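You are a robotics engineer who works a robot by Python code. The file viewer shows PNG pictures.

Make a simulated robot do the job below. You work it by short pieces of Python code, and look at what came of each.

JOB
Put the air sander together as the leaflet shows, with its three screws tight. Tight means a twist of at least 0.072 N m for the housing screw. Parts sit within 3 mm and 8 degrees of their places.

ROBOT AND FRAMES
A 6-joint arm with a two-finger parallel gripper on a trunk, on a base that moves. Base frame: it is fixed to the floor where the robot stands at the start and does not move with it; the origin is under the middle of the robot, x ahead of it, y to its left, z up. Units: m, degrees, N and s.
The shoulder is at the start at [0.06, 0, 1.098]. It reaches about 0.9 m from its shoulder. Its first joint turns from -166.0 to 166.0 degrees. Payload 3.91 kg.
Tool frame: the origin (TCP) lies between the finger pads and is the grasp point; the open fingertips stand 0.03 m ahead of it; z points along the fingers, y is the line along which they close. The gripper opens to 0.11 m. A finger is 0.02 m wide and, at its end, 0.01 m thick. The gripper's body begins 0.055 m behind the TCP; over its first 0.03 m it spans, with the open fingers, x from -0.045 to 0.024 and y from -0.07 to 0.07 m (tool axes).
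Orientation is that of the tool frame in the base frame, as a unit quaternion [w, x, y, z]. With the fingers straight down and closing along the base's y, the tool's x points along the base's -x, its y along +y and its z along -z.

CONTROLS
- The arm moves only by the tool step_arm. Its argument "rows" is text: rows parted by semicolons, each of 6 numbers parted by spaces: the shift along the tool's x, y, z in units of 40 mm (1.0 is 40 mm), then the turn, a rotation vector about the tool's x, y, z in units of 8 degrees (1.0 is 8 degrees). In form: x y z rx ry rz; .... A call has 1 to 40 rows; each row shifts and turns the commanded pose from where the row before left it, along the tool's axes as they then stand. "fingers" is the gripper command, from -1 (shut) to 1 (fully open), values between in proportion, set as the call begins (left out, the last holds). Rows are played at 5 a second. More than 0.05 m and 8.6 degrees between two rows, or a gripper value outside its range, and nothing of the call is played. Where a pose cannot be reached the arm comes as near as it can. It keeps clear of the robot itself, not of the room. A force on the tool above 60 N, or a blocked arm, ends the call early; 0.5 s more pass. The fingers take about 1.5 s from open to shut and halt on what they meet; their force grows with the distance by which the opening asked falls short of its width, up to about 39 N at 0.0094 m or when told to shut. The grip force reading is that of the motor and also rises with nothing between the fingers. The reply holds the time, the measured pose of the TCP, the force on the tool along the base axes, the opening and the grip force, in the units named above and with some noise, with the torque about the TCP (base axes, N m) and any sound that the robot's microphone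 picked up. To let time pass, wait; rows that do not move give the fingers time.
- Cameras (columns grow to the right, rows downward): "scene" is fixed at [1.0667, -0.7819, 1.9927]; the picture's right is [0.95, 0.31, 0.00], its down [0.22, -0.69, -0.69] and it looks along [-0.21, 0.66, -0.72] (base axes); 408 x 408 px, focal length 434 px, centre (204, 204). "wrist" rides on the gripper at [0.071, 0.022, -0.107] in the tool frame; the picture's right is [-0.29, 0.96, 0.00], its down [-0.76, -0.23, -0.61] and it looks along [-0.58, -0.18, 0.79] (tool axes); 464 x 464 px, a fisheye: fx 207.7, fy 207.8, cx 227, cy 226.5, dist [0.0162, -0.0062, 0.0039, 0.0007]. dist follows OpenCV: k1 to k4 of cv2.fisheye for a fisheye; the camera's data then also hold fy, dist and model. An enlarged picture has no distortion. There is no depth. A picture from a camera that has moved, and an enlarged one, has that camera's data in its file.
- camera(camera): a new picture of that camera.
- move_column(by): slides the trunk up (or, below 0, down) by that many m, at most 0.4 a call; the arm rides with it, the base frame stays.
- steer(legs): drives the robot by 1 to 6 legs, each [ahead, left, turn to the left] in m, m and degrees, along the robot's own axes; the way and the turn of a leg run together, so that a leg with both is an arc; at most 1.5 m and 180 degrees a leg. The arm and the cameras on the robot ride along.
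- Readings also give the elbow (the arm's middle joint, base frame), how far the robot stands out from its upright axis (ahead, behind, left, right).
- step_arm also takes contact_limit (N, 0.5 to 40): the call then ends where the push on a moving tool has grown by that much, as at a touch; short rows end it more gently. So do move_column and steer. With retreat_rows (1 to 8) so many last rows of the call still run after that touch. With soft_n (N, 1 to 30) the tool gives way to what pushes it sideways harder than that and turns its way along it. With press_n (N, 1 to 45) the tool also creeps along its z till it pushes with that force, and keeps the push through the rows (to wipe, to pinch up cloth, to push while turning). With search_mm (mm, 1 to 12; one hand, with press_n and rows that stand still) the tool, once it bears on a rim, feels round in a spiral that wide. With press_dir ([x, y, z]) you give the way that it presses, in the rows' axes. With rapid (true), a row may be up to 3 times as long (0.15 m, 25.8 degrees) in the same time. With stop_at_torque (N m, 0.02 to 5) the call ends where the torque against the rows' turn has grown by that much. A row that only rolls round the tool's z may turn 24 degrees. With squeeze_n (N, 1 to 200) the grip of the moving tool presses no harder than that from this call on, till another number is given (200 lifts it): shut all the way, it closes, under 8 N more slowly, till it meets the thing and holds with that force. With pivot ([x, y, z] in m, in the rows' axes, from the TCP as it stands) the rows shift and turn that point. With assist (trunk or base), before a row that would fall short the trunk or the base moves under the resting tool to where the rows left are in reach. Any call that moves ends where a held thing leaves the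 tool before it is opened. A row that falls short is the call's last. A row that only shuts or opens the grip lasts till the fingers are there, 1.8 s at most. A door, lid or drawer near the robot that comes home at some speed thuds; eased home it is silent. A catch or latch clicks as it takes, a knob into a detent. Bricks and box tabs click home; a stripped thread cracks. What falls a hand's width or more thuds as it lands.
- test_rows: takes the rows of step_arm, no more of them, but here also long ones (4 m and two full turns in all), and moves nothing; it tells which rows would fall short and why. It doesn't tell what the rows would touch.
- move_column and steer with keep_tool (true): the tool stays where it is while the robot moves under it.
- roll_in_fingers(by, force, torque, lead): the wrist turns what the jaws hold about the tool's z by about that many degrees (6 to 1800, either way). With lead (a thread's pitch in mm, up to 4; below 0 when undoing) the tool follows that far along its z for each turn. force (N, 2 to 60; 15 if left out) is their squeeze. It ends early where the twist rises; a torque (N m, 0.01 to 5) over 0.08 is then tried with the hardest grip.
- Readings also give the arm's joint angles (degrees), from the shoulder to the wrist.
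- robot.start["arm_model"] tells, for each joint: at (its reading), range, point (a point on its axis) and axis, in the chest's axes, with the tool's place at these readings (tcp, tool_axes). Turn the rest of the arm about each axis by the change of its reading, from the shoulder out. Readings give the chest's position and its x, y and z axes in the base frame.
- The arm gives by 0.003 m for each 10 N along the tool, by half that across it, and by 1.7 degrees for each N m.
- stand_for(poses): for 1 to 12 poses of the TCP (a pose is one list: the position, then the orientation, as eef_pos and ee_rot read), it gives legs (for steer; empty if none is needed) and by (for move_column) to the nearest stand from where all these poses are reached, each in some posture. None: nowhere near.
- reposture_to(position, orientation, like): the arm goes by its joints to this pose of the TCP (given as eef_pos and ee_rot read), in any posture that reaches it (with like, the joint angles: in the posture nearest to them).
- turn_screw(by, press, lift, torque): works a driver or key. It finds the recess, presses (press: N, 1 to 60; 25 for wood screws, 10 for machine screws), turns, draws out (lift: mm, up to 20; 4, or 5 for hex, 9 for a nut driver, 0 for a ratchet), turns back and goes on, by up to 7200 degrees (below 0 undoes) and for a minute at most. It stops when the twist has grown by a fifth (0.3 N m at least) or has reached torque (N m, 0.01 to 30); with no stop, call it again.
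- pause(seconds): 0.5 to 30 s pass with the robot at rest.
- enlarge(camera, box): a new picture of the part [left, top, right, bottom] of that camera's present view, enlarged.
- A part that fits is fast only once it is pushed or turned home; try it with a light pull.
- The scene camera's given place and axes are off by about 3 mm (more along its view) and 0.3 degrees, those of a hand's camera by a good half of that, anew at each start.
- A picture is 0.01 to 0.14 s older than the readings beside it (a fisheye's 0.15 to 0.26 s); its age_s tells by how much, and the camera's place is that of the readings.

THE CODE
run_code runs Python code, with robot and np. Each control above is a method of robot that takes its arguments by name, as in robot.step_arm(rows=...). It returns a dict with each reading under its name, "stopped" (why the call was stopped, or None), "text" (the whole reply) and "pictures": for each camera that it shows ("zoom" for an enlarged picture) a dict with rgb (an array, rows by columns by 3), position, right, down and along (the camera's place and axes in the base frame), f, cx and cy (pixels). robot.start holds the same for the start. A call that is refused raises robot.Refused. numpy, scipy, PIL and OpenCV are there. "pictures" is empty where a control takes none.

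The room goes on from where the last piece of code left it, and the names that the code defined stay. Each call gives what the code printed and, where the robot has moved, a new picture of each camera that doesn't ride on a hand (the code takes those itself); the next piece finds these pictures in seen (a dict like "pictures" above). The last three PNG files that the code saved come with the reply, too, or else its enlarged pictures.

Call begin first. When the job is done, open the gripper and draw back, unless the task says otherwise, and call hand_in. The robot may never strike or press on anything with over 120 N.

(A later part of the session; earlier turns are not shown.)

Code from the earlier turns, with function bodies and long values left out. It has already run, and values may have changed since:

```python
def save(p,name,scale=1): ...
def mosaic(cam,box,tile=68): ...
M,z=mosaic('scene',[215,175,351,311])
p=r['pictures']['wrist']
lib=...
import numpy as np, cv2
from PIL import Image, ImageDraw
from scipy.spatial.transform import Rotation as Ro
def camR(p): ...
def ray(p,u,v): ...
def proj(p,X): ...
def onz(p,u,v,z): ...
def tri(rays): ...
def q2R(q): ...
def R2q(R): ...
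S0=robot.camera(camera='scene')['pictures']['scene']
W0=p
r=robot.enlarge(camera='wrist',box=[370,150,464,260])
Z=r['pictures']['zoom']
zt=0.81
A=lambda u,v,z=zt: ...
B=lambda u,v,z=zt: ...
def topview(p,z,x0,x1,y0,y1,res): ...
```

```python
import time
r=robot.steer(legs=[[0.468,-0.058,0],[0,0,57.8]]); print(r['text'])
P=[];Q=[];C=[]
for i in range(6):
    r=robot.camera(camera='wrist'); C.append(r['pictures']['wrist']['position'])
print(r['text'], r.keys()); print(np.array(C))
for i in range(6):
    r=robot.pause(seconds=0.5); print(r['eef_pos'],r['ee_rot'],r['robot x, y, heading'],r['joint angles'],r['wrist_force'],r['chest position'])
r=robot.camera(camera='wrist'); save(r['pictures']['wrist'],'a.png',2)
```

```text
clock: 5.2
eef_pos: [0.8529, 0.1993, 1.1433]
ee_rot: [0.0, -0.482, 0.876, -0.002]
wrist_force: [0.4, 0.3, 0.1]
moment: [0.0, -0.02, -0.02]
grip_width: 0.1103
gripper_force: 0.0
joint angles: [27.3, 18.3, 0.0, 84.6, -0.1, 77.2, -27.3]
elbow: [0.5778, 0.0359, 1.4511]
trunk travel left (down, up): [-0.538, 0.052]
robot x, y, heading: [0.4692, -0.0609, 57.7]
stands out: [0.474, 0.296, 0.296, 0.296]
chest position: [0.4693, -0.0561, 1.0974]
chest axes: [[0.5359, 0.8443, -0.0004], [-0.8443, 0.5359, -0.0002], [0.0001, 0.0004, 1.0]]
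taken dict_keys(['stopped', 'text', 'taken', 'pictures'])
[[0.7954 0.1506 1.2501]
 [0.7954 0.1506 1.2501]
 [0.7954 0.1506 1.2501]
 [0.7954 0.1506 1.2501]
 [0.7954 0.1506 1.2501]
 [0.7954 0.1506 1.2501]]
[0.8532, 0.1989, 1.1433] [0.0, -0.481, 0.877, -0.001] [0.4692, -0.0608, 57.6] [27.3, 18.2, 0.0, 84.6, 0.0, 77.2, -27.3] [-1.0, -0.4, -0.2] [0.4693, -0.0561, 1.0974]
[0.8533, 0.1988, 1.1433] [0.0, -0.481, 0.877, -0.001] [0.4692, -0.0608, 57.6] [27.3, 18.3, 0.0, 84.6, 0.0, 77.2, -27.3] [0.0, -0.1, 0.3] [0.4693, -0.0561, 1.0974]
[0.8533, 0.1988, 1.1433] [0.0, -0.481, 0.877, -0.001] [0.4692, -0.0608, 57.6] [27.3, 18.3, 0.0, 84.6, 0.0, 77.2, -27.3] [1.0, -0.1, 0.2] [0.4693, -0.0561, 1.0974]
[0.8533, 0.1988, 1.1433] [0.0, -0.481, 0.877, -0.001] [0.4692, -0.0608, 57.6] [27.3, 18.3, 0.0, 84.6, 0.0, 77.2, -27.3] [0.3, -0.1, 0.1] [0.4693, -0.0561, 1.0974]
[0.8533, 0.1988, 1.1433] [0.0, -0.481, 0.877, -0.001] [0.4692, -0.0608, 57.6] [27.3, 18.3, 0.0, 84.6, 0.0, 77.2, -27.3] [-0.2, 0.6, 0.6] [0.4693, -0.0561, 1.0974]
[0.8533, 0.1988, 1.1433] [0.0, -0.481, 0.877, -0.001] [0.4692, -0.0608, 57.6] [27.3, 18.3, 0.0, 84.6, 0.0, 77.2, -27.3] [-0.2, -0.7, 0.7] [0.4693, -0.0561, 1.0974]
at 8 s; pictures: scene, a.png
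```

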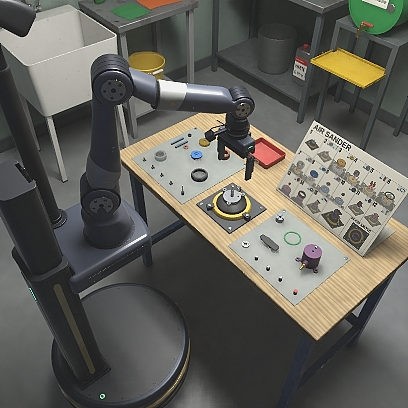

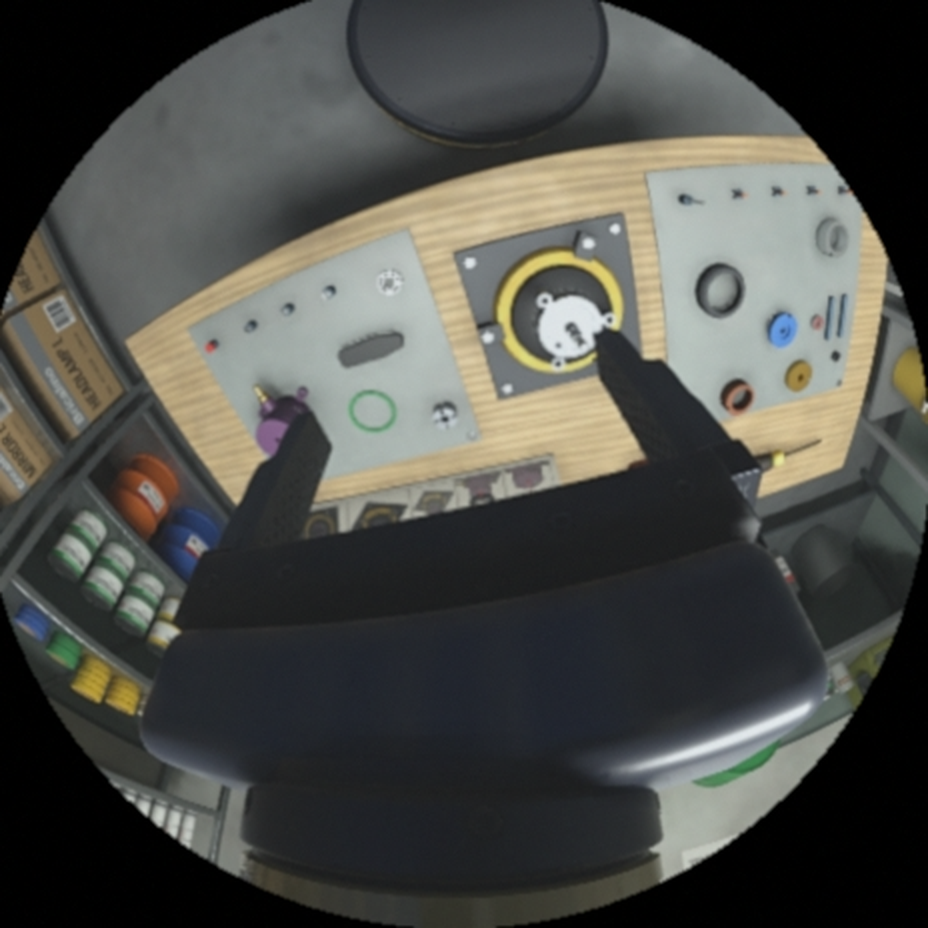

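```python
lib2 = r'''
TH=np.radians(57.8); RT=Ro.from_rotvec([0,0,TH]).as_matrix(); OT=np.array([0.819,0.312,0.0])
def T2B(x): return np.asarray(x,float)@RT.T+OT
def B2T(x): return (np.asarray(x,float)-OT)@RT
def Rz(d): return Ro.from_rotvec([0,0,np.radians(d)]).as_matrix()
def Rx(d): return Ro.from_rotvec([np.radians(d),0,0]).as_matrix()
def Ry(d): return Ro.from_rotvec([0,np.radians(d),0]).as_matrix()
def Rd(psi=0): return Rz(psi)@np.diag([-1.,1,-1])
def picT(p):
    q=dict(p); q['position']=B2T(p['position'])
    for k in('right','down','along'): q[k]=np.asarray(p[k])@RT
    return q
ST={}
def upd(r):
    if 'eef_pos' in r:
        ST['r']=r; ST['p']=B2T(r['eef_pos']); ST['R']=RT.T@q2R(r['ee_rot']); ST['F']=np.array(r['wrist_force'])@RT; ST['M']=np.array(r['moment'])@RT
    return r
def ypr(R=None):
    R=ST['R'] if R is None else R
    return Ro.from_matrix(R@np.diag([-1.,1,-1])).as_euler('zyx',degrees=True)
def extra(r):
    L=[l for l in r['text'].split('\n') if not any(l.startswith(k) for k in('clock','eef_pos','ee_rot','wrist_force','moment','grip_width','gripper_force','joint angles','elbow','trunk travel','robot x','stands out','chest'))]
    return ' | '.join(L)
def st(tag=''):
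    r=ST['r']; print(tag,'t=%.0f'%r['clock'],'p(mm)',np.round(ST['p']*1000,1),'ypr',np.round(ypr(),2),'F',np.round(ST['F'],1),'M',np.round(ST['M'],2),'w=%.1f'%(r['grip_width']*1000),'gf',r['gripper_force'],'STOP:%s'%r['stopped'] if r['stopped'] else '',extra(r))
def mkrows(p0,R0,p1,R1,step=0.03,astep=7,n=None):
    rv=Ro.from_matrix(R0.T@R1).as_rotvec(); d=np.asarray(p1)-p0
    if n is None: n=int(max(1,np.ceil(np.linalg.norm(d)/step),np.ceil(np.degrees(np.linalg.norm(rv))/astep)))
    rows=[]
    for i in range(n):
        Ri=R0@Ro.from_rotvec(rv*i/n).as_matrix()
        rows.append(np.r_[Ri.T@d/n/0.04,np.degrees(rv/n)/8])
    return rows
def fmt(rows): return '; '.join(' '.join('%.5f'%v for v in r) for r in rows)
ZERO=[np.zeros(6)]
def play(rows,**kw): return upd(robot.step_arm(rows=fmt(rows),**kw))
def wait(s=0.5): return upd(robot.pause(seconds=s))
'''
open('lib2.py','w').write(lib2); exec(lib2)
wait(); st(); print(ST['r'].keys())
r=robot.enlarge(camera='wrist',box=[250,125,327,202]); Z=r['pictures']['zoom']; print(r['text'],Z['rgb'].shape,{k:v for k,v in Z.items() if k!='rgb'}); save(Z,'a.png',2)
r=robot.enlarge(camera='wrist',box=[370,140,430,200]); Z=r['pictures']['zoom']; print(r['text'],Z['rgb'].shape,{k:v for k,v in Z.items() if k!='rgb'}); save(Z,'b.png',2)
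r=robot.enlarge(camera='wrist',box=[275,150,305,180]); Z=r['pictures']['zoom']; print(r['text'],Z['rgb'].shape,{k:v for k,v in Z.items() if k!='rgb'}); save(Z,'c.png',2)
```

```text
t=9 p(mm) [ -77.5  -89.3 1143.3] ypr [-0.31  0.06 -0.1 ] F [1.1 0.1 0.2] M [-0.06 -0.   -0.02] w=110.3 gf 0.0  mean force: [0.4, 0.01, 0.07]
dict_keys(['stopped', 'text', 'clock', 'eef_pos', 'ee_rot', 'wrist_force', 'mean force', 'moment', 'grip_width', 'gripper_force', 'joint angles', 'elbow', 'trunk travel left (down, up)', 'robot x, y, heading', 'stands out', 'chest position', 'chest axes', 'pictures'])
4.87 times; it has an f, cx and cy of its own (464, 464, 3) {'position': array([0.7957, 0.1502, 1.25  ]), 'right': array([-0.6517,  0.7585, -0.0012]), 'down': array([0.6018, 0.5181, 0.6078]), 'along': array([ 0.4616,  0.3953, -0.7941]), 'f': 1012.1, 'cx': -112.8, 'cy': 584.2, 'age_s': 0.22}
2.92 times; it has an f, cx and cy of its own (464, 464, 3) {'position': array([0.7957, 0.1502, 1.25  ]), 'right': array([-0.6517,  0.7585, -0.0012]), 'down': array([0.6018, 0.5181, 0.6078]), 'along': array([ 0.4616,  0.3953, -0.7941]), 'f': 606.3, 'cx': -497.8, 'cy': 482.7, 'age_s': 0.22}
8.33 times; it has an f, cx and cy of its own (464, 464, 3) {'position': array([0.7957, 0.1502, 1.25  ]), 'right': array([-0.6517,  0.7585, -0.0012]), 'down': array([0.6018, 0.5181, 0.6078]), 'along': array([ 0.4616,  0.3953, -0.7941]), 'f': 1730.9, 'cx': -331.9, 'cy': 782.2, 'age_s': 0.22}
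at 9 s; pictures: scene, a.png, b.png, c.png
```

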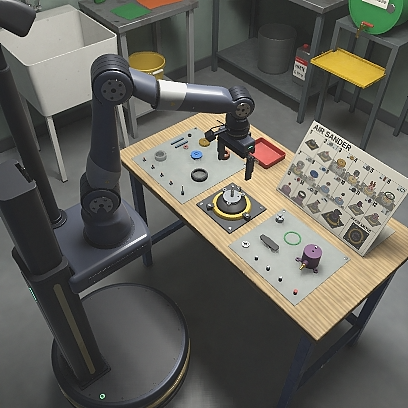

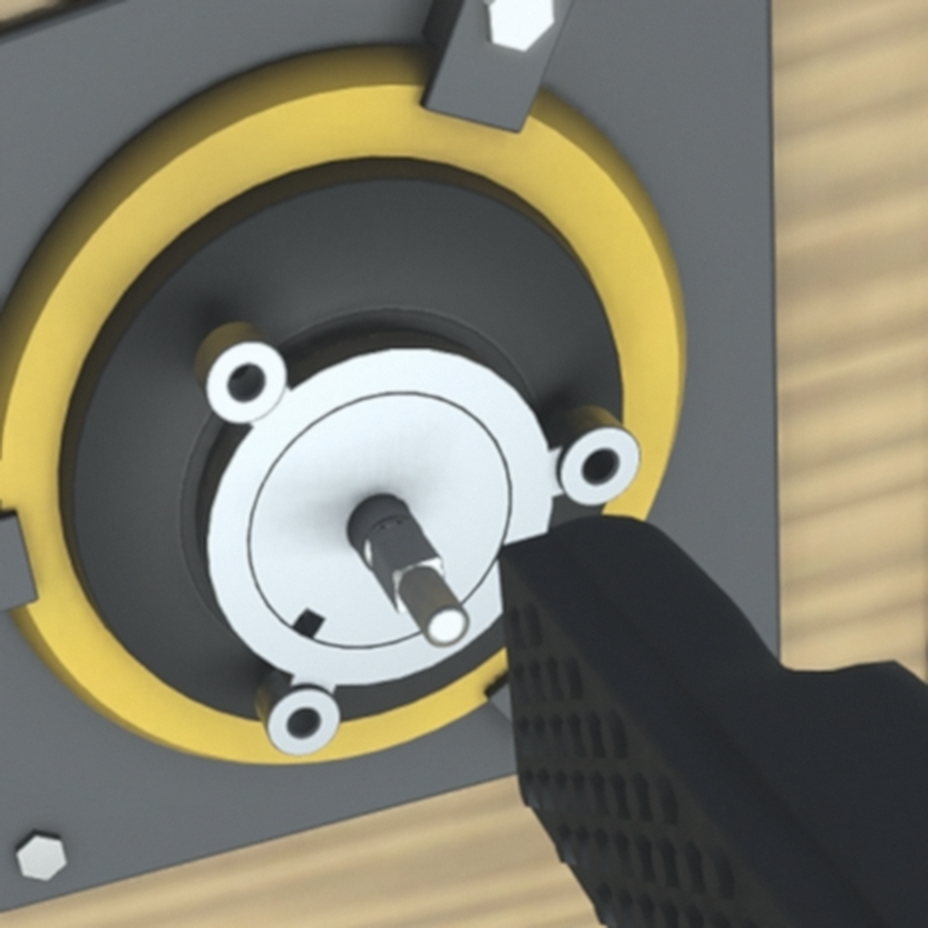

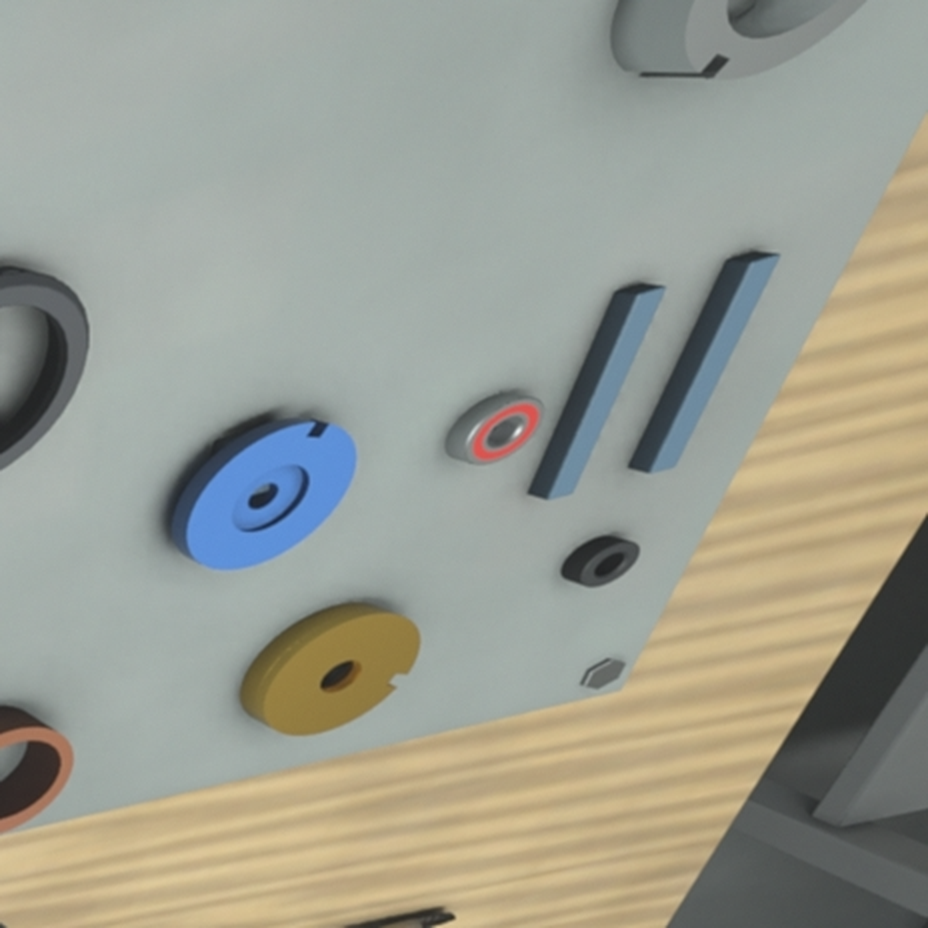

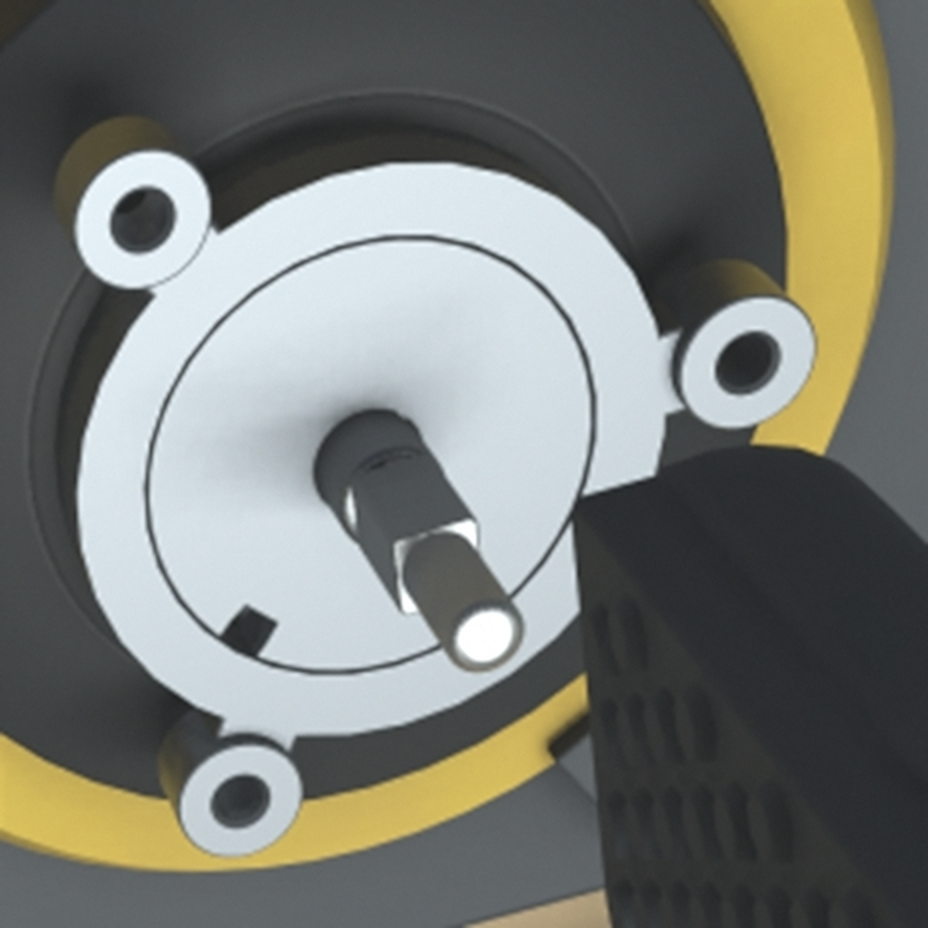

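```python
ZT=picT(Z); ST0=picT(S0)
for n,a,b in [('top',(1281,889),(484,635)),('lugF',(1233,1091),(142,218)),('lugL',(1184,930),(747,361)),('lugR',(1403,985),(240,794)),('pinhole',(1346,1013),(249,630))]:
    X,e=tri([ray(ST0,126+a[0]/12,112+a[1]/12),ray(ZT,b[0]/2,b[1]/2)]); print(n,X*1000,e[0]*1000)
lib3=r'''
def move(p=None,R=None,step=0.03,astep=7,fix=2,tol=0.0003,**kw):
    p=ST['p'].copy() if p is None else np.asarray(p,float); R=ST['R'].copy() if R is None else R
    rows=mkrows(ST['p'],ST['R'],p,R,step,astep)
    while rows:
        r=play(rows[:39]+(ZERO if len(rows)<=39 else []),**kw); rows=rows[39:]
        if r['stopped']: return r
    kw.pop('fingers',None)
    for i in range(fix):
        e=np.linalg.norm(ST['p']-p); ea=np.degrees(Ro.from_matrix(ST['R'].T@R).magnitude())
        if e<tol and ea<0.2: break
        if e>0.01: print('far off',e); break
        r=play(mkrows(ST['p'],ST['R'],p,R)+ZERO,**kw)
        if r['stopped']: return r
    return r
'''
exec(lib3)
tgt=np.array([0.0,0.0,1.08])
move(tgt,Rd(0),fix=0); st()
wait(); st()
play(ZERO*2); st()
play(mkrows(ST['p'],ST['R'],tgt,Rd(0))+ZERO); st()
wait(); st()
play(mkrows(ST['p'],ST['R'],tgt,Rd(0))+ZERO); st()
wait(); st()
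```

```text
top [ 12.4104   5.5019 912.5647] 5.288644798747217
lugF [-21.0302 -13.8017 861.8554] 5.411844673395191
lugL [ 14.5176  48.2594 860.9895] 5.411137299819738
lugR [ 46.9114 -14.9501 866.1246] 5.121232494286824
pinhole [ 28.8078  -9.9386 861.4503] 5.511021658071015
 t=11 p(mm) [  -1.5   -0.1 1080.2] ypr [-0.31  0.06 -0.1 ] F [-1.   0.7  0. ] M [0.04 0.01 0.01] w=110.3 gf 0.0  joints allow a turn about the tool's z of: [180.0, -160.0]
 t=11 p(mm) [  -1.5   -0.  1080.1] ypr [-0.31  0.16 -0.04] F [ 0.3 -0.1  0.1] M [-0.01 -0.03 -0.01] w=110.3 gf 0.1  mean force: [-0.24, 0.11, 0.14]
 t=12 p(mm) [  -1.5   -0.1 1080. ] ypr [-0.31  0.16 -0.04] F [0.1 0.1 1. ] M [-0.01  0.   -0.01] w=110.3 gf 0.1  mean force: [0.13, 0.05, 0.3] | joints allow a turn about the tool's z of: [180.0, -160.0]
 t=12 p(mm) [  -0.1    0.4 1081.1] ypr [0.2  0.1  0.06] F [ 0.1 -0.  -0.3] M [ 0.01 -0.01 -0.01] w=110.3 gf 0.0  joints allow a turn about the tool's z of: [180.0, -160.0]
 t=13 p(mm) [  -0.2    0.3 1081.1] ypr [ 0.35  0.16 -0.05] F [-0.7 -0.1  0.5] M [-0.01 -0.01 -0.02] w=110.3 gf 0.1  mean force: [-0.14, 0.21, 0.05]
 t=13 p(mm) [   1.5    0.7 1079.3] ypr [ 0.25 -0.17  0.3 ] F [ 1.2 -0.8 -0.4] M [ 0.01 -0.01 -0.04] w=110.3 gf 0.0  joints allow a turn about the tool's z of: [180.0, -160.0]
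 t=14 p(mm) [   1.3    0.7 1079.5] ypr [ 0.2  -0.17  0.3 ] F [-0.2 -1.2 -0.9] M [0.01 0.02 0.02] w=110.3 gf 0.0  mean force: [-0.03, -0.13, 0.21]
at 14 s; pictures: scene
```

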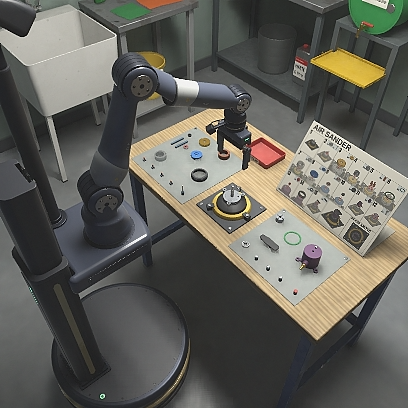

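```python
def rel(d=(0,0,0),rot=(0,0,0),n=1,z=1,**kw):
    # d in table frame (m), rot = rotation vector in table frame (deg)
    R=ST['R']; R1=Ro.from_rotvec(np.radians(rot)).as_matrix()@R
    return play(mkrows(np.zeros(3),R,np.array(d,float),R1,n=n)+ZERO*z,**kw)
def s2(tag=''):
    r=ST['r']; print(tag,np.round(ST['p']*1000,1),np.round(ypr(),2),r['joint angles'],r['chest position'],r['trunk travel left (down, up)'][1])
s2('start')
for i in range(5): rel((-0.0004,0,0)); s2('a-0.4')
for i in range(5): rel((0.0004,0,0)); s2('a+0.4')
for i in range(5): rel((0,-0.0004,0)); s2('l-0.4')
for i in range(5): rel((0,0.0004,0)); s2('l+0.4')
for i in range(5): rel((0,0,-0.002)); s2('z-2')
for i in range(4): wait(1); s2('wait')
```

```text
start [   1.3    0.7 1079.5] [ 0.2  -0.17  0.3 ] [12.6, 28.3, 0.0, 82.6, 0.4, 69.0, -13.2] [0.4693, -0.0558, 1.0974] 0.052
a-0.4 [   1.3    0.7 1079.5] [ 0.2  -0.17  0.3 ] [12.6, 28.3, 0.0, 82.6, 0.4, 69.0, -13.2] [0.4693, -0.0558, 1.0974] 0.052
a-0.4 [  -1.2    0.2 1079.1] [ 0.2  -0.17  0.3 ] [12.7, 28.2, 0.0, 82.8, 0.4, 69.0, -13.3] [0.4693, -0.0558, 1.0974] 0.052
a-0.4 [  -1.4   -0.5 1079.3] [ 0.2  -0.17  0.3 ] [12.7, 28.0, 0.0, 82.8, 0.4, 69.0, -13.3] [0.4693, -0.0558, 1.0974] 0.052
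a-0.4 [  -1.4   -0.5 1079.3] [ 0.2  -0.17  0.3 ] [12.7, 28.0, 0.0, 82.9, 0.4, 69.0, -13.3] [0.4693, -0.0558, 1.0974] 0.052
a-0.4 [  -1.4   -0.5 1079.2] [ 0.2  -0.17  0.3 ] [12.7, 28.0, 0.0, 82.9, 0.4, 69.0, -13.3] [0.4693, -0.0558, 1.0974] 0.052
a+0.4 [  -1.4   -0.5 1079.2] [ 0.2  -0.17  0.3 ] [12.7, 28.0, 0.0, 82.9, 0.4, 69.0, -13.3] [0.4693, -0.0558, 1.0974] 0.052
a+0.4 [  -1.4   -0.5 1079.3] [ 0.2  -0.17  0.3 ] [12.7, 28.0, 0.0, 82.9, 0.4, 69.0, -13.3] [0.4693, -0.0558, 1.0974] 0.052
a+0.4 [  -0.6    0.9 1078.7] [ 0.2  -0.17  0.3 ] [12.6, 28.2, 0.0, 82.8, 0.4, 69.0, -13.3] [0.4694, -0.0557, 1.0974] 0.052
a+0.4 [  -0.5    0.8 1078.7] [ 0.2  -0.17  0.3 ] [12.6, 28.2, 0.0, 82.8, 0.4, 69.0, -13.3] [0.4693, -0.0558, 1.0974] 0.052
a+0.4 [   1.1    1.2 1078.5] [ 0.2  -0.17  0.3 ] [12.6, 28.3, 0.0, 82.6, 0.4, 69.0, -13.3] [0.4694, -0.0557, 1.0974] 0.052
l-0.4 [   1.2    0.7 1079. ] [ 0.2  -0.17  0.3 ] [12.7, 28.3, 0.0, 82.5, 0.4, 69.1, -13.3] [0.4694, -0.0558, 1.0974] 0.052
l-0.4 [   0.9    0.1 1079.8] [ 0.2  -0.17  0.3 ] [12.7, 28.3, 0.0, 82.5, 0.4, 69.1, -13.3] [0.4693, -0.0558, 1.0974] 0.052
l-0.4 [   1.    -0.4 1079.3] [ 0.2  -0.17  0.3 ] [12.8, 28.3, 0.0, 82.5, 0.4, 69.0, -13.4] [0.4694, -0.0558, 1.0974] 0.052
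l-0.4 [   0.2   -1.5 1080.6] [ 0.2  -0.17  0.3 ] [12.8, 28.3, 0.0, 82.4, 0.4, 69.1, -13.5] [0.4694, -0.0558, 1.0974] 0.052
l-0.4 [   0.3   -2.  1080.2] [ 0.2  -0.17  0.3 ] [12.9, 28.4, 0.0, 82.4, 0.4, 69.1, -13.5] [0.4694, -0.0558, 1.0974] 0.052
l+0.4 [   0.3   -1.2 1080.7] [ 0.2  -0.17  0.3 ] [12.8, 28.3, 0.0, 82.4, 0.4, 69.1, -13.4] [0.4693, -0.0558, 1.0974] 0.052
l+0.4 [   0.2   -1.1 1080.7] [ 0.2  -0.17  0.3 ] [12.8, 28.3, 0.0, 82.4, 0.4, 69.1, -13.4] [0.4693, -0.0558, 1.0974] 0.052
l+0.4 [  -0.2   -0.1 1081.1] [ 0.2  -0.17  0.3 ] [12.7, 28.2, 0.0, 82.4, 0.4, 69.2, -13.3] [0.4693, -0.0558, 1.0974] 0.052
l+0.4 [  -0.3   -0.2 1081.1] [ 0.2  -0.17  0.3 ] [12.7, 28.2, 0.0, 82.4, 0.4, 69.2, -13.3] [0.4693, -0.0558, 1.0974] 0.052
l+0.4 [   1.     0.6 1079.4] [ 0.2  -0.17  0.3 ] [12.6, 28.2, 0.0, 82.5, 0.4, 69.1, -13.2] [0.4693, -0.0558, 1.0974] 0.052
z-2 [  -0.9    0.3 1078.3] [ 0.2  -0.17  0.3 ] [12.6, 28.3, 0.0, 82.8, 0.4, 68.7, -13.3] [0.4693, -0.0558, 1.0974] 0.052
z-2 [  -0.8   -0.4 1076.2] [ 0.2  -0.17  0.3 ] [12.7, 28.5, 0.0, 82.9, 0.4, 68.5, -13.3] [0.4694, -0.0558, 1.0974] 0.052
z-2 [   2.1    0.  1072.8] [ 0.2  -0.17  0.3 ] [12.6, 28.7, 0.0, 83.0, 0.4, 68.2, -13.3] [0.4694, -0.0558, 1.0974] 0.052
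z-2 [   0.3    0.9 1071.9] [ 0.2  -0.17  0.3 ] [12.6, 28.9, 0.0, 83.1, 0.4, 67.9, -13.3] [0.4694, -0.0557, 1.0974] 0.052
z-2 [   0.3    0.3 1069.7] [ 0.2  -0.07  0.36] [12.7, 29.0, 0.0, 83.4, 0.4, 67.5, -13.3] [0.4694, -0.0557, 1.0974] 0.052
wait [   0.4    0.4 1069.8] [ 0.2  -0.17  0.3 ] [12.7, 29.0, 0.0, 83.3, 0.4, 67.5, -13.3] [0.4694, -0.0558, 1.0974] 0.052
wait [   0.4    0.4 1069.8] [ 0.2  -0.17  0.3 ] [12.7, 29.0, 0.0, 83.3, 0.4, 67.5, -13.3] [0.4694, -0.0558, 1.0974] 0.052
wait [   0.4    0.4 1069.8] [ 0.2  -0.17  0.3 ] [12.7, 29.0, 0.0, 83.3, 0.4, 67.5, -13.3] [0.4694, -0.0558, 1.0974] 0.052
wait [   0.4    0.4 1069.8] [ 0.2  -0.17  0.3 ] [12.7, 29.0, 0.0, 83.3, 0.4, 67.5, -13.3] [0.4694, -0.0558, 1.0974] 0.052
at 32 s; pictures: scene
```

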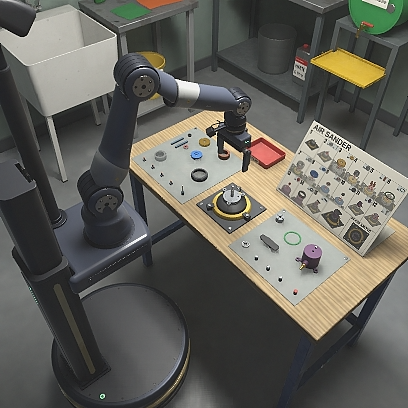

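```python
lib4=r'''
CAL=dict(wrist=np.zeros(6),scene=np.zeros(6))   # offset (m) and rotvec (rad) in the camera's own axes
def corr(p,c=None):
    c=CAL[p['cam']] if c is None else c
    R=camR(p['raw']); q=dict(p); R2=R@Ro.from_rotvec(c[3:]).as_matrix()
    q['position']=p['raw']['position']+R@c[:3]; q['right'],q['down'],q['along']=R2.T
    return q
def wrap(p,cam):
    q=picT(p); q['cam']=cam; q['raw']={k:q[k] for k in('position','right','down','along')}
    q['tcp']=ST['p'].copy(); q['tR']=ST['R'].copy(); q['w']=ST['r']['grip_width']
    return corr(q)
def cam(c='wrist'): return wrap(robot.camera(camera=c)['pictures'][c],c)
def zoombox(c,box): return wrap(robot.enlarge(camera=c,box=[float(b) for b in box])['pictures']['zoom'],c)
def look(X,half=0.03,c='wrist',base=None):
    p=cam(c) if base is None else base
    X=np.asarray(X,float); uv=proj(p,X); d=np.linalg.norm(X-p['position']); h=max(p['f']*half/d,8); N=p['rgb'].shape[0]
    u=np.clip(uv[0],h,N-h); v=np.clip(uv[1],h,N-h)
    return zoombox(c,[round(u-h),round(v-h),round(u-h)+round(2*h),round(v-h)+round(2*h)])
def samp(p,P,interp=cv2.INTER_CUBIC):
    uv=proj(p,P).astype(np.float32)
    return cv2.remap(p['rgb'],uv[...,0]-.5,uv[...,1]-.5,interp)
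def ortho(p,C,half=0.03,N=600):
    # top view: up = +a, left = +l
    s=((np.arange(N)+.5)/N*2-1)*half; L,A=np.meshgrid(-s,-s)
    return samp(p,np.stack([C[0]+A,C[1]+L,np.full_like(A,C[2])],-1))
def o2w(C,half,N,u,v): return np.array([C[0]-((v)/N*2-1)*half,C[1]-((u)/N*2-1)*half,C[2]])
def gridim(img,C,half,stepmm=5,gain=1.0):
    im=Image.fromarray(np.clip(img*float(gain),0,255).astype(np.uint8)); d=ImageDraw.Draw(im,'RGBA'); N=im.width
    for ax in(0,1):
        for k in range(int(np.ceil((C[ax]-half)*1000/stepmm)),int(np.floor((C[ax]+half)*1000/stepmm))+1):
            x=(1-(k*stepmm/1000-C[ax])/half)*N/2
            if ax==0: d.line([0,x,N,x],fill=(255,0,0,60)); d.text((2,x-11),str(k*stepmm),fill=(255,0,0,255))
            else: d.line([x,0,x,N],fill=(255,0,0,60)); d.text((x+2,2),str(k*stepmm),fill=(255,0,0,255))
    return im
def tile(ims,cols,name,size=None):
    ims=[Image.fromarray(i) if isinstance(i,np.ndarray) else i for i in ims]
    if size: ims=[i.resize((size,int(size*i.height/i.width)),Image.LANCZOS) for i in ims]
    w=max(i.width for i in ims); h=max(i.height for i in ims); rows=(len(ims)+cols-1)//cols
    o=Image.new('RGB',(w*cols,h*rows))
    for k,i in enumerate(ims): o.paste(i,(k%cols*w,k//cols*h))
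    o.save(name)
def blob(p,C,half,dark=True,N=120):
    g=ortho(p,C,half,N).astype(float).mean(2)
    lo,hi=np.percentile(g,[5,95]); m=(g<(lo+hi)/2) if dark else (g>(lo+hi)/2)
    n,lab,stt,cen=cv2.connectedComponentsWithStats(m.astype(np.uint8))
    best=None
    for i in range(1,n):
        x,y,w,h,a=stt[i]
        if x==0 or y==0 or x+w==N or y+h==N or a<N*N*0.01: continue
        dd=np.hypot(*(cen[i]+.5-N/2))
        if best is None or dd<best[0]: best=(dd,i)
    if best is None: return None
    i=best[1]; mm=(lab==i).astype(np.uint8)
    from scipy.ndimage import binary_fill_holes
    mm=binary_fill_holes(mm); yy,xx=np.nonzero(mm)
    return o2w(C,half,N,xx.mean()+.5,yy.mean()+.5), 2*np.sqrt(mm.sum()/np.pi)*2*half/N
'''
exec(lib4)
move([0.03,0,1.0],Rd(0),fix=0); wait(); st()
C0=np.array([0.012,0.005,0.862])
z=look(C0,0.05); save(z,'a.png',2); gridim(ortho(z,C0,0.05,900),C0,0.05).save('b.png')
```

```text
t=33 p(mm) [ 28.8  -1.1 999.6] ypr [-0.16  0.16 -0.04] F [-0.3  0.1  0. ] M [-0.   -0.05  0.01] w=110.3 gf 0.1  mean force: [0.15, 0.3, 0.1]
at 33 s; pictures: scene, a.png, b.png
```

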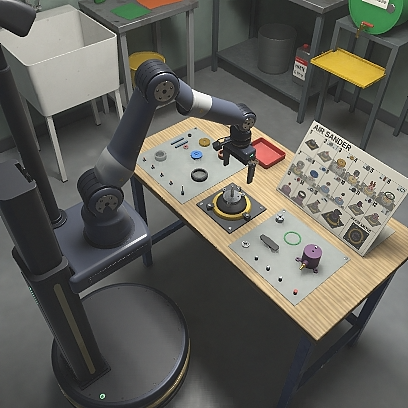

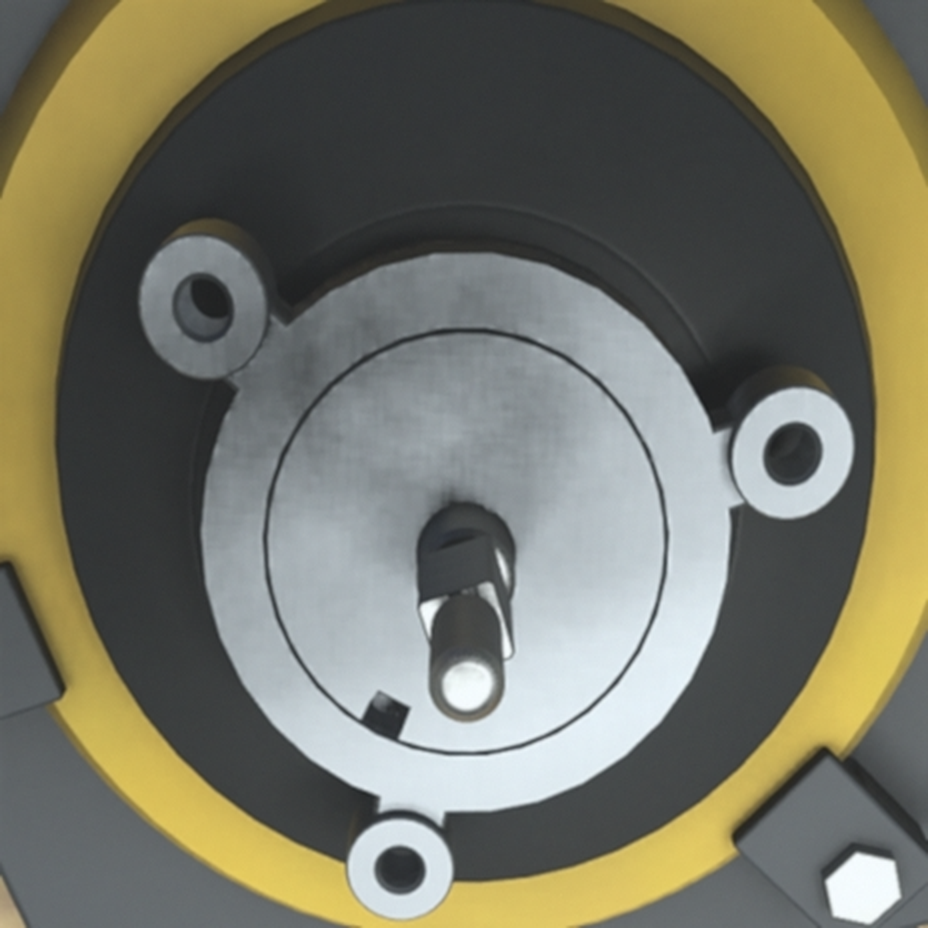

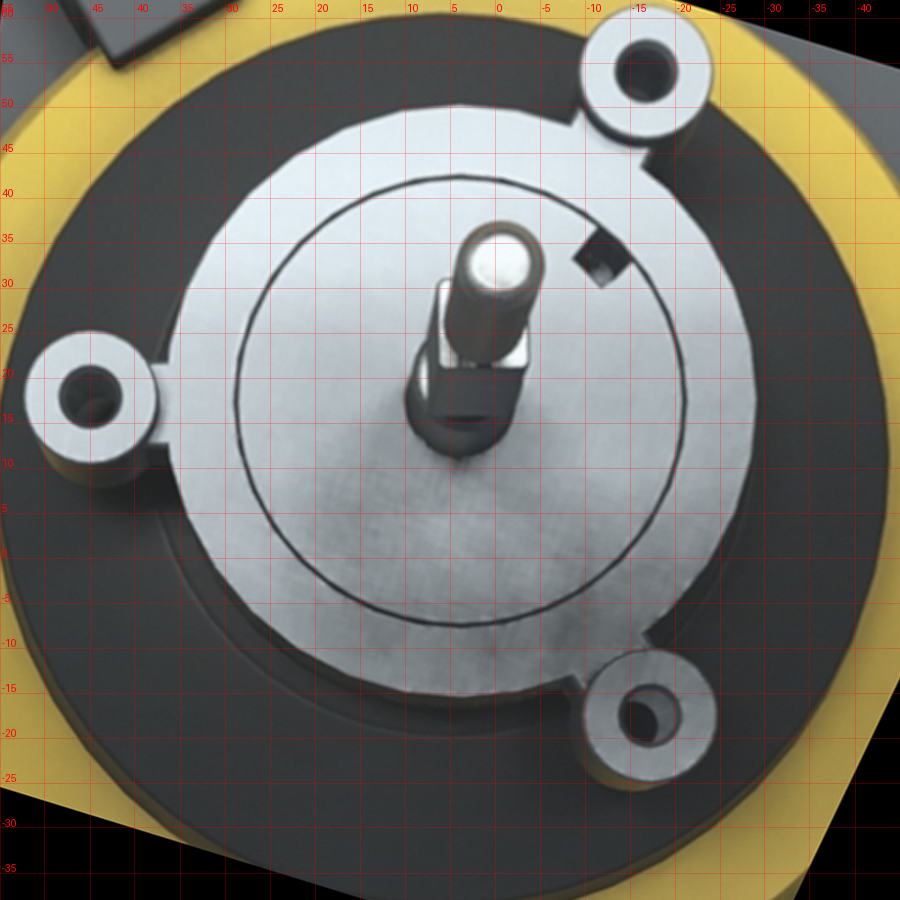

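```python
lib5=r'''
from scipy.optimize import least_squares
from scipy.ndimage import gaussian_filter1d, map_coordinates
def gray(p,ch=None):
    g=p['rgb'].astype(float)
    return g.mean(2) if ch is None else g@np.array(ch,float)
def sampg(p,g,P):
    uv=proj(p,P); return map_coordinates(g,[uv[...,1]-.5,uv[...,0]-.5],order=1,mode='constant',cval=np.nan)
def edges(p,C,r,w,sign=0,ang=None,ch=None,minc=8,line=False):
    # sign +1: brighter outside; -1: darker outside; line: dark thin line
    g=gray(p,ch); th=np.radians(np.arange(0,360,4) if ang is None else np.asarray(ang,float))
    rs=np.linspace(r-w,r+w,81)
    P=np.stack([C[0]+np.cos(th)[:,None]*rs,C[1]+np.sin(th)[:,None]*rs,np.full((len(th),81),C[2])],-1)
    v=sampg(p,g,P); px=np.linalg.norm(C-p['position'])/p['f']; dr=rs[1]-rs[0]; sg=max(0.9*px/dr,1)
    out=[]
    for i in range(len(th)):
        if np.isnan(v[i]).any(): continue
        if line: d=gaussian_filter1d(v[i],sg*1.5,order=2,mode='nearest')*(sg*1.5)**2*4
        else:
            d=gaussian_filter1d(v[i],sg,order=1,mode='nearest')*sg*4; d=np.abs(d) if sign==0 else d*sign
        k=int(np.argmax(d))
        if k<2 or k>78 or d[k]<minc: continue
        o=(d[k-1]-d[k+1])/(2*(d[k-1]-2*d[k]+d[k+1])+1e-12); rr=rs[k]+o*dr
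        out.append([C[0]+np.cos(th[i])*rr,C[1]+np.sin(th[i])*rr,C[2]])
    return np.array(out)
def cfit(E,C,r,fixr=False):
    f=lambda x:(np.hypot(E[:,0]-x[0],E[:,1]-x[1])-(r if fixr else x[2]))*1000
    s=least_squares(f,[C[0],C[1],r],loss='soft_l1',f_scale=0.1,x_scale=1e-3); s=least_squares(f,s.x,loss='cauchy',f_scale=0.1,x_scale=1e-3)
    res=f(s.x); return np.array([s.x[0],s.x[1],C[2]]),(r if fixr else s.x[2]),float(np.median(np.abs(res))),int((np.abs(res)<0.25).sum())
def circle(p,C,r,w=0.002,sign=0,fixr=False,**kw):
    C=np.array(C,float)
    for ww in(w,w*0.6,min(w*0.4,0.0007)):
        E=edges(p,C,r,ww,sign,**kw)
        if len(E)<6: return None
        C,r,m,n=cfit(E,C,r,fixr)
    return C,r,m,n
'''
exec(lib5)
LUG=np.array([[0.018,0.045,0.862],[0.054,-0.0168,0.862],[-0.0175,-0.0171,0.862]])
def lugs(z): return [circle(z,c,0.0035,0.0015,+1) for c in LUG]
for d in [(0,0,0),(0.0006,0,0),(0.0006,0,0),(0.0006,0,0),(0,0.001,0),(0,0.001,0),(-0.001,0,0),(-0.001,0,0),(0,-0.001,0),(0,-0.001,0),(-0.001,0,0)]:
    rel(d); wait(); z=look(C0,0.055); L=lugs(z)
    print(np.round(ST['p']*1000,1),np.round(ypr(),2),'lugs',np.round(np.mean([l[0] for l in L],0)*1000,2),[np.round(l[0][:2]*1000,2) for l in L],[round(l[1]*1000,2) for l in L])
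```

```text
[ 28.8  -1.1 999.7] [-0.16  0.16 -0.04] lugs [ 18.18   3.66 862.  ] [array([17.92, 44.96]), array([ 54.08, -16.78]), array([-17.46, -17.21])] [np.float64(3.52), np.float64(3.51), np.float64(3.57)]
[ 30.5   0.2 999.7] [-0.16  0.16 -0.04] lugs [ 19.84   3.11 862.  ] [array([19.58, 44.47]), array([ 55.81, -17.38]), array([-15.88, -17.77])] [np.float64(3.53), np.float64(3.52), np.float64(3.57)]
[  31.7    0.3 1000.1] [-0.16  0.16 -0.04] lugs [ 19.1    3.93 862.  ] [array([18.79, 45.1 ]), array([ 54.94, -16.39]), array([-16.41, -16.92])] [np.float64(3.51), np.float64(3.5), np.float64(3.55)]
[  31.7    0.3 1000.1] [-0.16  0.16 -0.04] lugs [ 19.04   3.89 862.  ] [array([18.72, 45.05]), array([ 54.86, -16.43]), array([-16.47, -16.96])] [np.float64(3.51), np.float64(3.5), np.float64(3.54)]
[  31.7    1.2 1000.7] [-0.16  0.16 -0.04] lugs [ 17.96   4.52 862.  ] [array([17.7 , 45.85]), array([ 53.88, -15.93]), array([-17.7 , -16.36])] [np.float64(3.53), np.float64(3.51), np.float64(3.56)]
[  31.2    1.7 1001.3] [-0.16  0.16 -0.04] lugs [ 18.     3.86 862.  ] [array([17.73, 45.13]), array([ 53.89, -16.55]), array([-17.62, -17.01])] [np.float64(3.53), np.float64(3.5), np.float64(3.56)]
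[  30.5    1.3 1000.4] [-0.16  0.16 -0.04] lugs [ 18.18   4.11 862.  ] [array([17.89, 45.57]), array([ 54.23, -16.38]), array([-17.59, -16.84])] [np.float64(3.54), np.float64(3.52), np.float64(3.58)]
[  29.9    1.1 1000.9] [-0.16  0.16 -0.04] lugs [ 18.15   3.9  862.  ] [array([17.86, 45.16]), array([ 54.05, -16.5 ]), array([-17.45, -16.97])] [np.float64(3.52), np.float64(3.5), np.float64(3.57)]
[  29.9    1.1 1000.9] [-0.16  0.16 -0.04] lugs [ 18.12   3.9  862.  ] [array([17.82, 45.15]), array([ 54.  , -16.49]), array([-17.47, -16.96])] [np.float64(3.52), np.float64(3.5), np.float64(3.56)]
[ 29.   -0.2 999.3] [-0.16  0.16 -0.04] lugs [ 18.77   4.63 862.  ] [array([18.51, 45.9 ]), array([ 54.64, -15.77]), array([-16.83, -16.23])] [np.float64(3.52), np.float64(3.5), np.float64(3.55)]
[ 27.8   0.2 999.4] [-0.16  0.16 -0.04] lugs [ 17.89   3.98 862.  ] [array([17.58, 45.33]), array([ 53.86, -16.46]), array([-17.78, -16.91])] [np.float64(3.53), np.float64(3.51), np.float64(3.57)]
at 45 s; pictures: scene, 118_zoom.png, 122_zoom.png, 126_zoom.png
```

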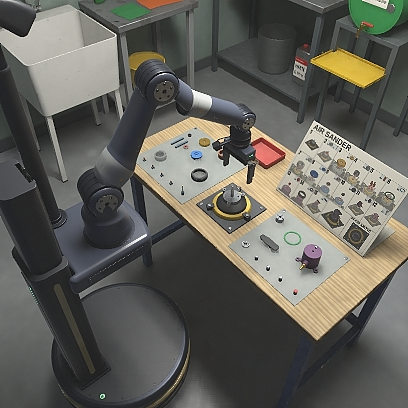

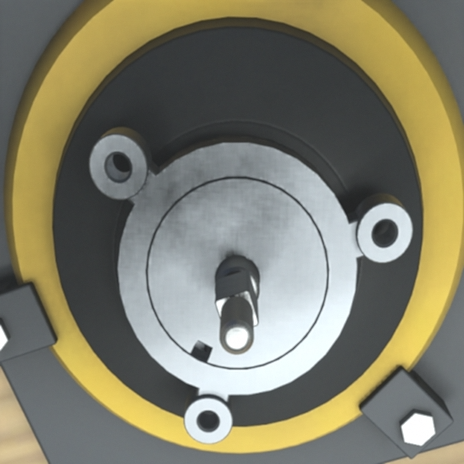

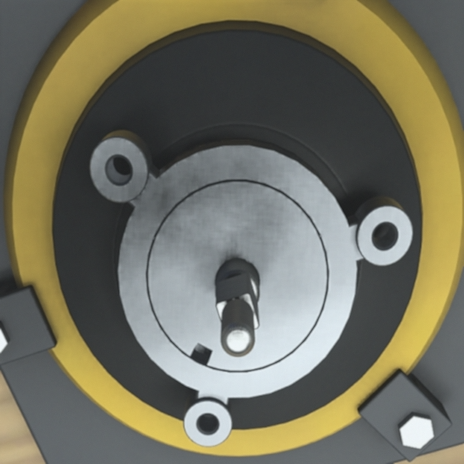

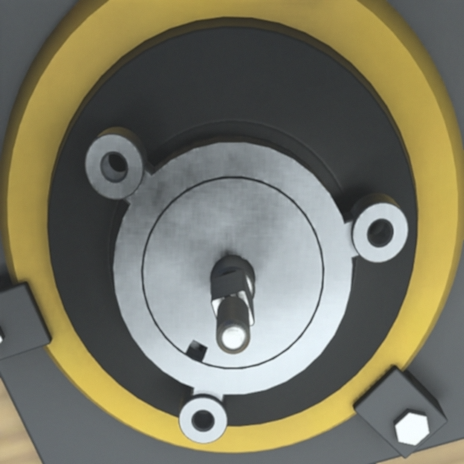

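```python
def withpose(p,q):
    p=dict(p)
    for k in('position','right','down','along'): p[k]=q[k]
    return p
ref=cam(); cum=np.zeros(3)
Rref=camR(ref)
for d in [(0,0,0)]+[(0.0004,0,0)]*5+[(-0.0004,0,0)]*5+[(0,0.0004,0)]*5+[(0,-0.0004,0)]*5:
    rel(d); wait(); cum+=d; z=look(C0,0.055); L=lugs(withpose(z,ref))
    rv=np.degrees(Ro.from_matrix(camR(z)@Rref.T).as_rotvec())
    print('cmd',np.round(cum[:2]*1000,1),'read',np.round(ST['p']*1000,1),'camrot',np.round(rv,2),'true',np.round(-np.mean([l[0] for l in L],0)[:2]*1000+[17.9,4.0],2),'size',round(np.linalg.norm(L[1][0]-L[2][0])*1000,2))
tile([z['rgb']],1,'a.png')
```

```text
cmd [0. 0.] read [ 27.9   0.2 999.5] camrot [ 0. -0.  0.] true [-0.72  0.14] size 71.82
cmd [0.4 0. ] read [ 27.9   0.2 999.5] camrot [ 0. -0.  0.] true [-0.73  0.14] size 71.82
cmd [0.8 0. ] read [ 29.2  -0.9 999. ] camrot [-0.01  0.09 -0.05] true [0.23 0.34] size 71.66
cmd [1.2 0. ] read [ 29.2  -0.9 999. ] camrot [-0.01  0.08 -0.05] true [0.24 0.33] size 71.65
cmd [1.6 0. ] read [ 30.7  -0.  999.3] camrot [ 0.09  0.12 -0.01] true [ 1.21 -0.07] size 71.8
cmd [2. 0.] read [ 30.7  -0.  999.3] camrot [ 0.09  0.11 -0.01] true [ 1.22 -0.06] size 71.79
cmd [1.6 0. ] read [ 30.7  -0.  999.3] camrot [ 0.09  0.12 -0.01] true [ 1.2  -0.06] size 71.79
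cmd [1.2 0. ] read [ 30.7  -0.  999.3] camrot [ 0.1   0.11 -0.01] true [ 1.21 -0.06] size 71.79
cmd [0.8 0. ] read [ 28.9  -0.  999.2] camrot [ 0.03  0.09 -0.04] true [0.16 0.1 ] size 71.91
cmd [0.4 0. ] read [ 28.2   0.  999.6] camrot [ 0.03  0.09 -0.04] true [-0.27  0.18] size 71.76
cmd [0. 0.] read [ 28.2   0.  999.6] camrot [ 0.03  0.09 -0.04] true [-0.27  0.18] size 71.76
cmd [0.  0.4] read [  28.1   -0.4 1000.1] camrot [-0.03  0.1  -0.02] true [-0.79  0.23] size 71.63
cmd [0.  0.8] read [ 29.    0.3 999.9] camrot [ 0.01  0.08 -0.06] true [-0.91  1.17] size 71.81
cmd [0.  1.2] read [  29.     0.3 1000. ] camrot [ 0.01  0.08 -0.06] true [-0.87  1.14] size 71.8
cmd [0.  1.6] read [ 28.6   1.2 999.5] camrot [ 0.1   0.01 -0.01] true [-0.76  1.97] size 71.71
cmd [0. 2.] read [ 28.5   1.1 999.5] camrot [ 0.1   0.01 -0.01] true [-0.77  1.96] size 71.72
cmd [0.  1.6] read [ 28.6   1.2 999.5] camrot [ 0.1   0.01 -0.01] true [-0.75  1.96] size 71.71
cmd [0.  1.2] read [  29.3    0.9 1000.2] camrot [-0.01  0.1  -0.02] true [-0.78  1.4 ] size 71.97
cmd [0.  0.8] read [ 28.8   0.9 998.7] camrot [ 0.03  0.06 -0.06] true [-0.34  0.84] size 71.67
cmd [0.  0.4] read [ 28.8   0.9 998.7] camrot [ 0.03  0.06 -0.06] true [-0.41  0.84] size 71.72
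cmd [0. 0.] read [ 27.6  -0.8 999.9] camrot [-0.01  0.23 -0.03] true [-0.9  -0.57] size 71.71
at 66 s; pictures: scene, a.png
```

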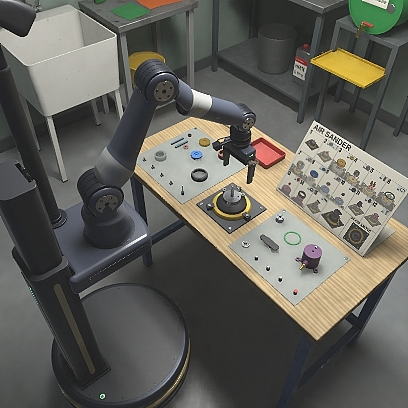

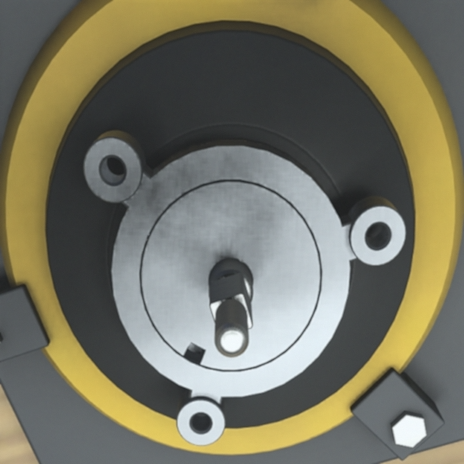

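```python
move([0.06,0,1.04],Rd(0),fix=0); wait(); st()
C1=np.array([0.018,0.004,0.82])
z=look(C1,0.13); gridim(ortho(z,C1,0.11,1100),C1,0.11,10).save('a.png')
b=cam(); save(b,'b.png',2)
```

```text
t=68 p(mm) [  60.4    0.2 1040.3] ypr [-0.16  0.16 -0.04] F [-0.5  0.3 -0.7] M [-0.02 -0.01  0.  ] w=110.3 gf 0.1  mean force: [-0.14, -0.05, 0.42]
at 68 s; pictures: scene, a.png, b.png
```

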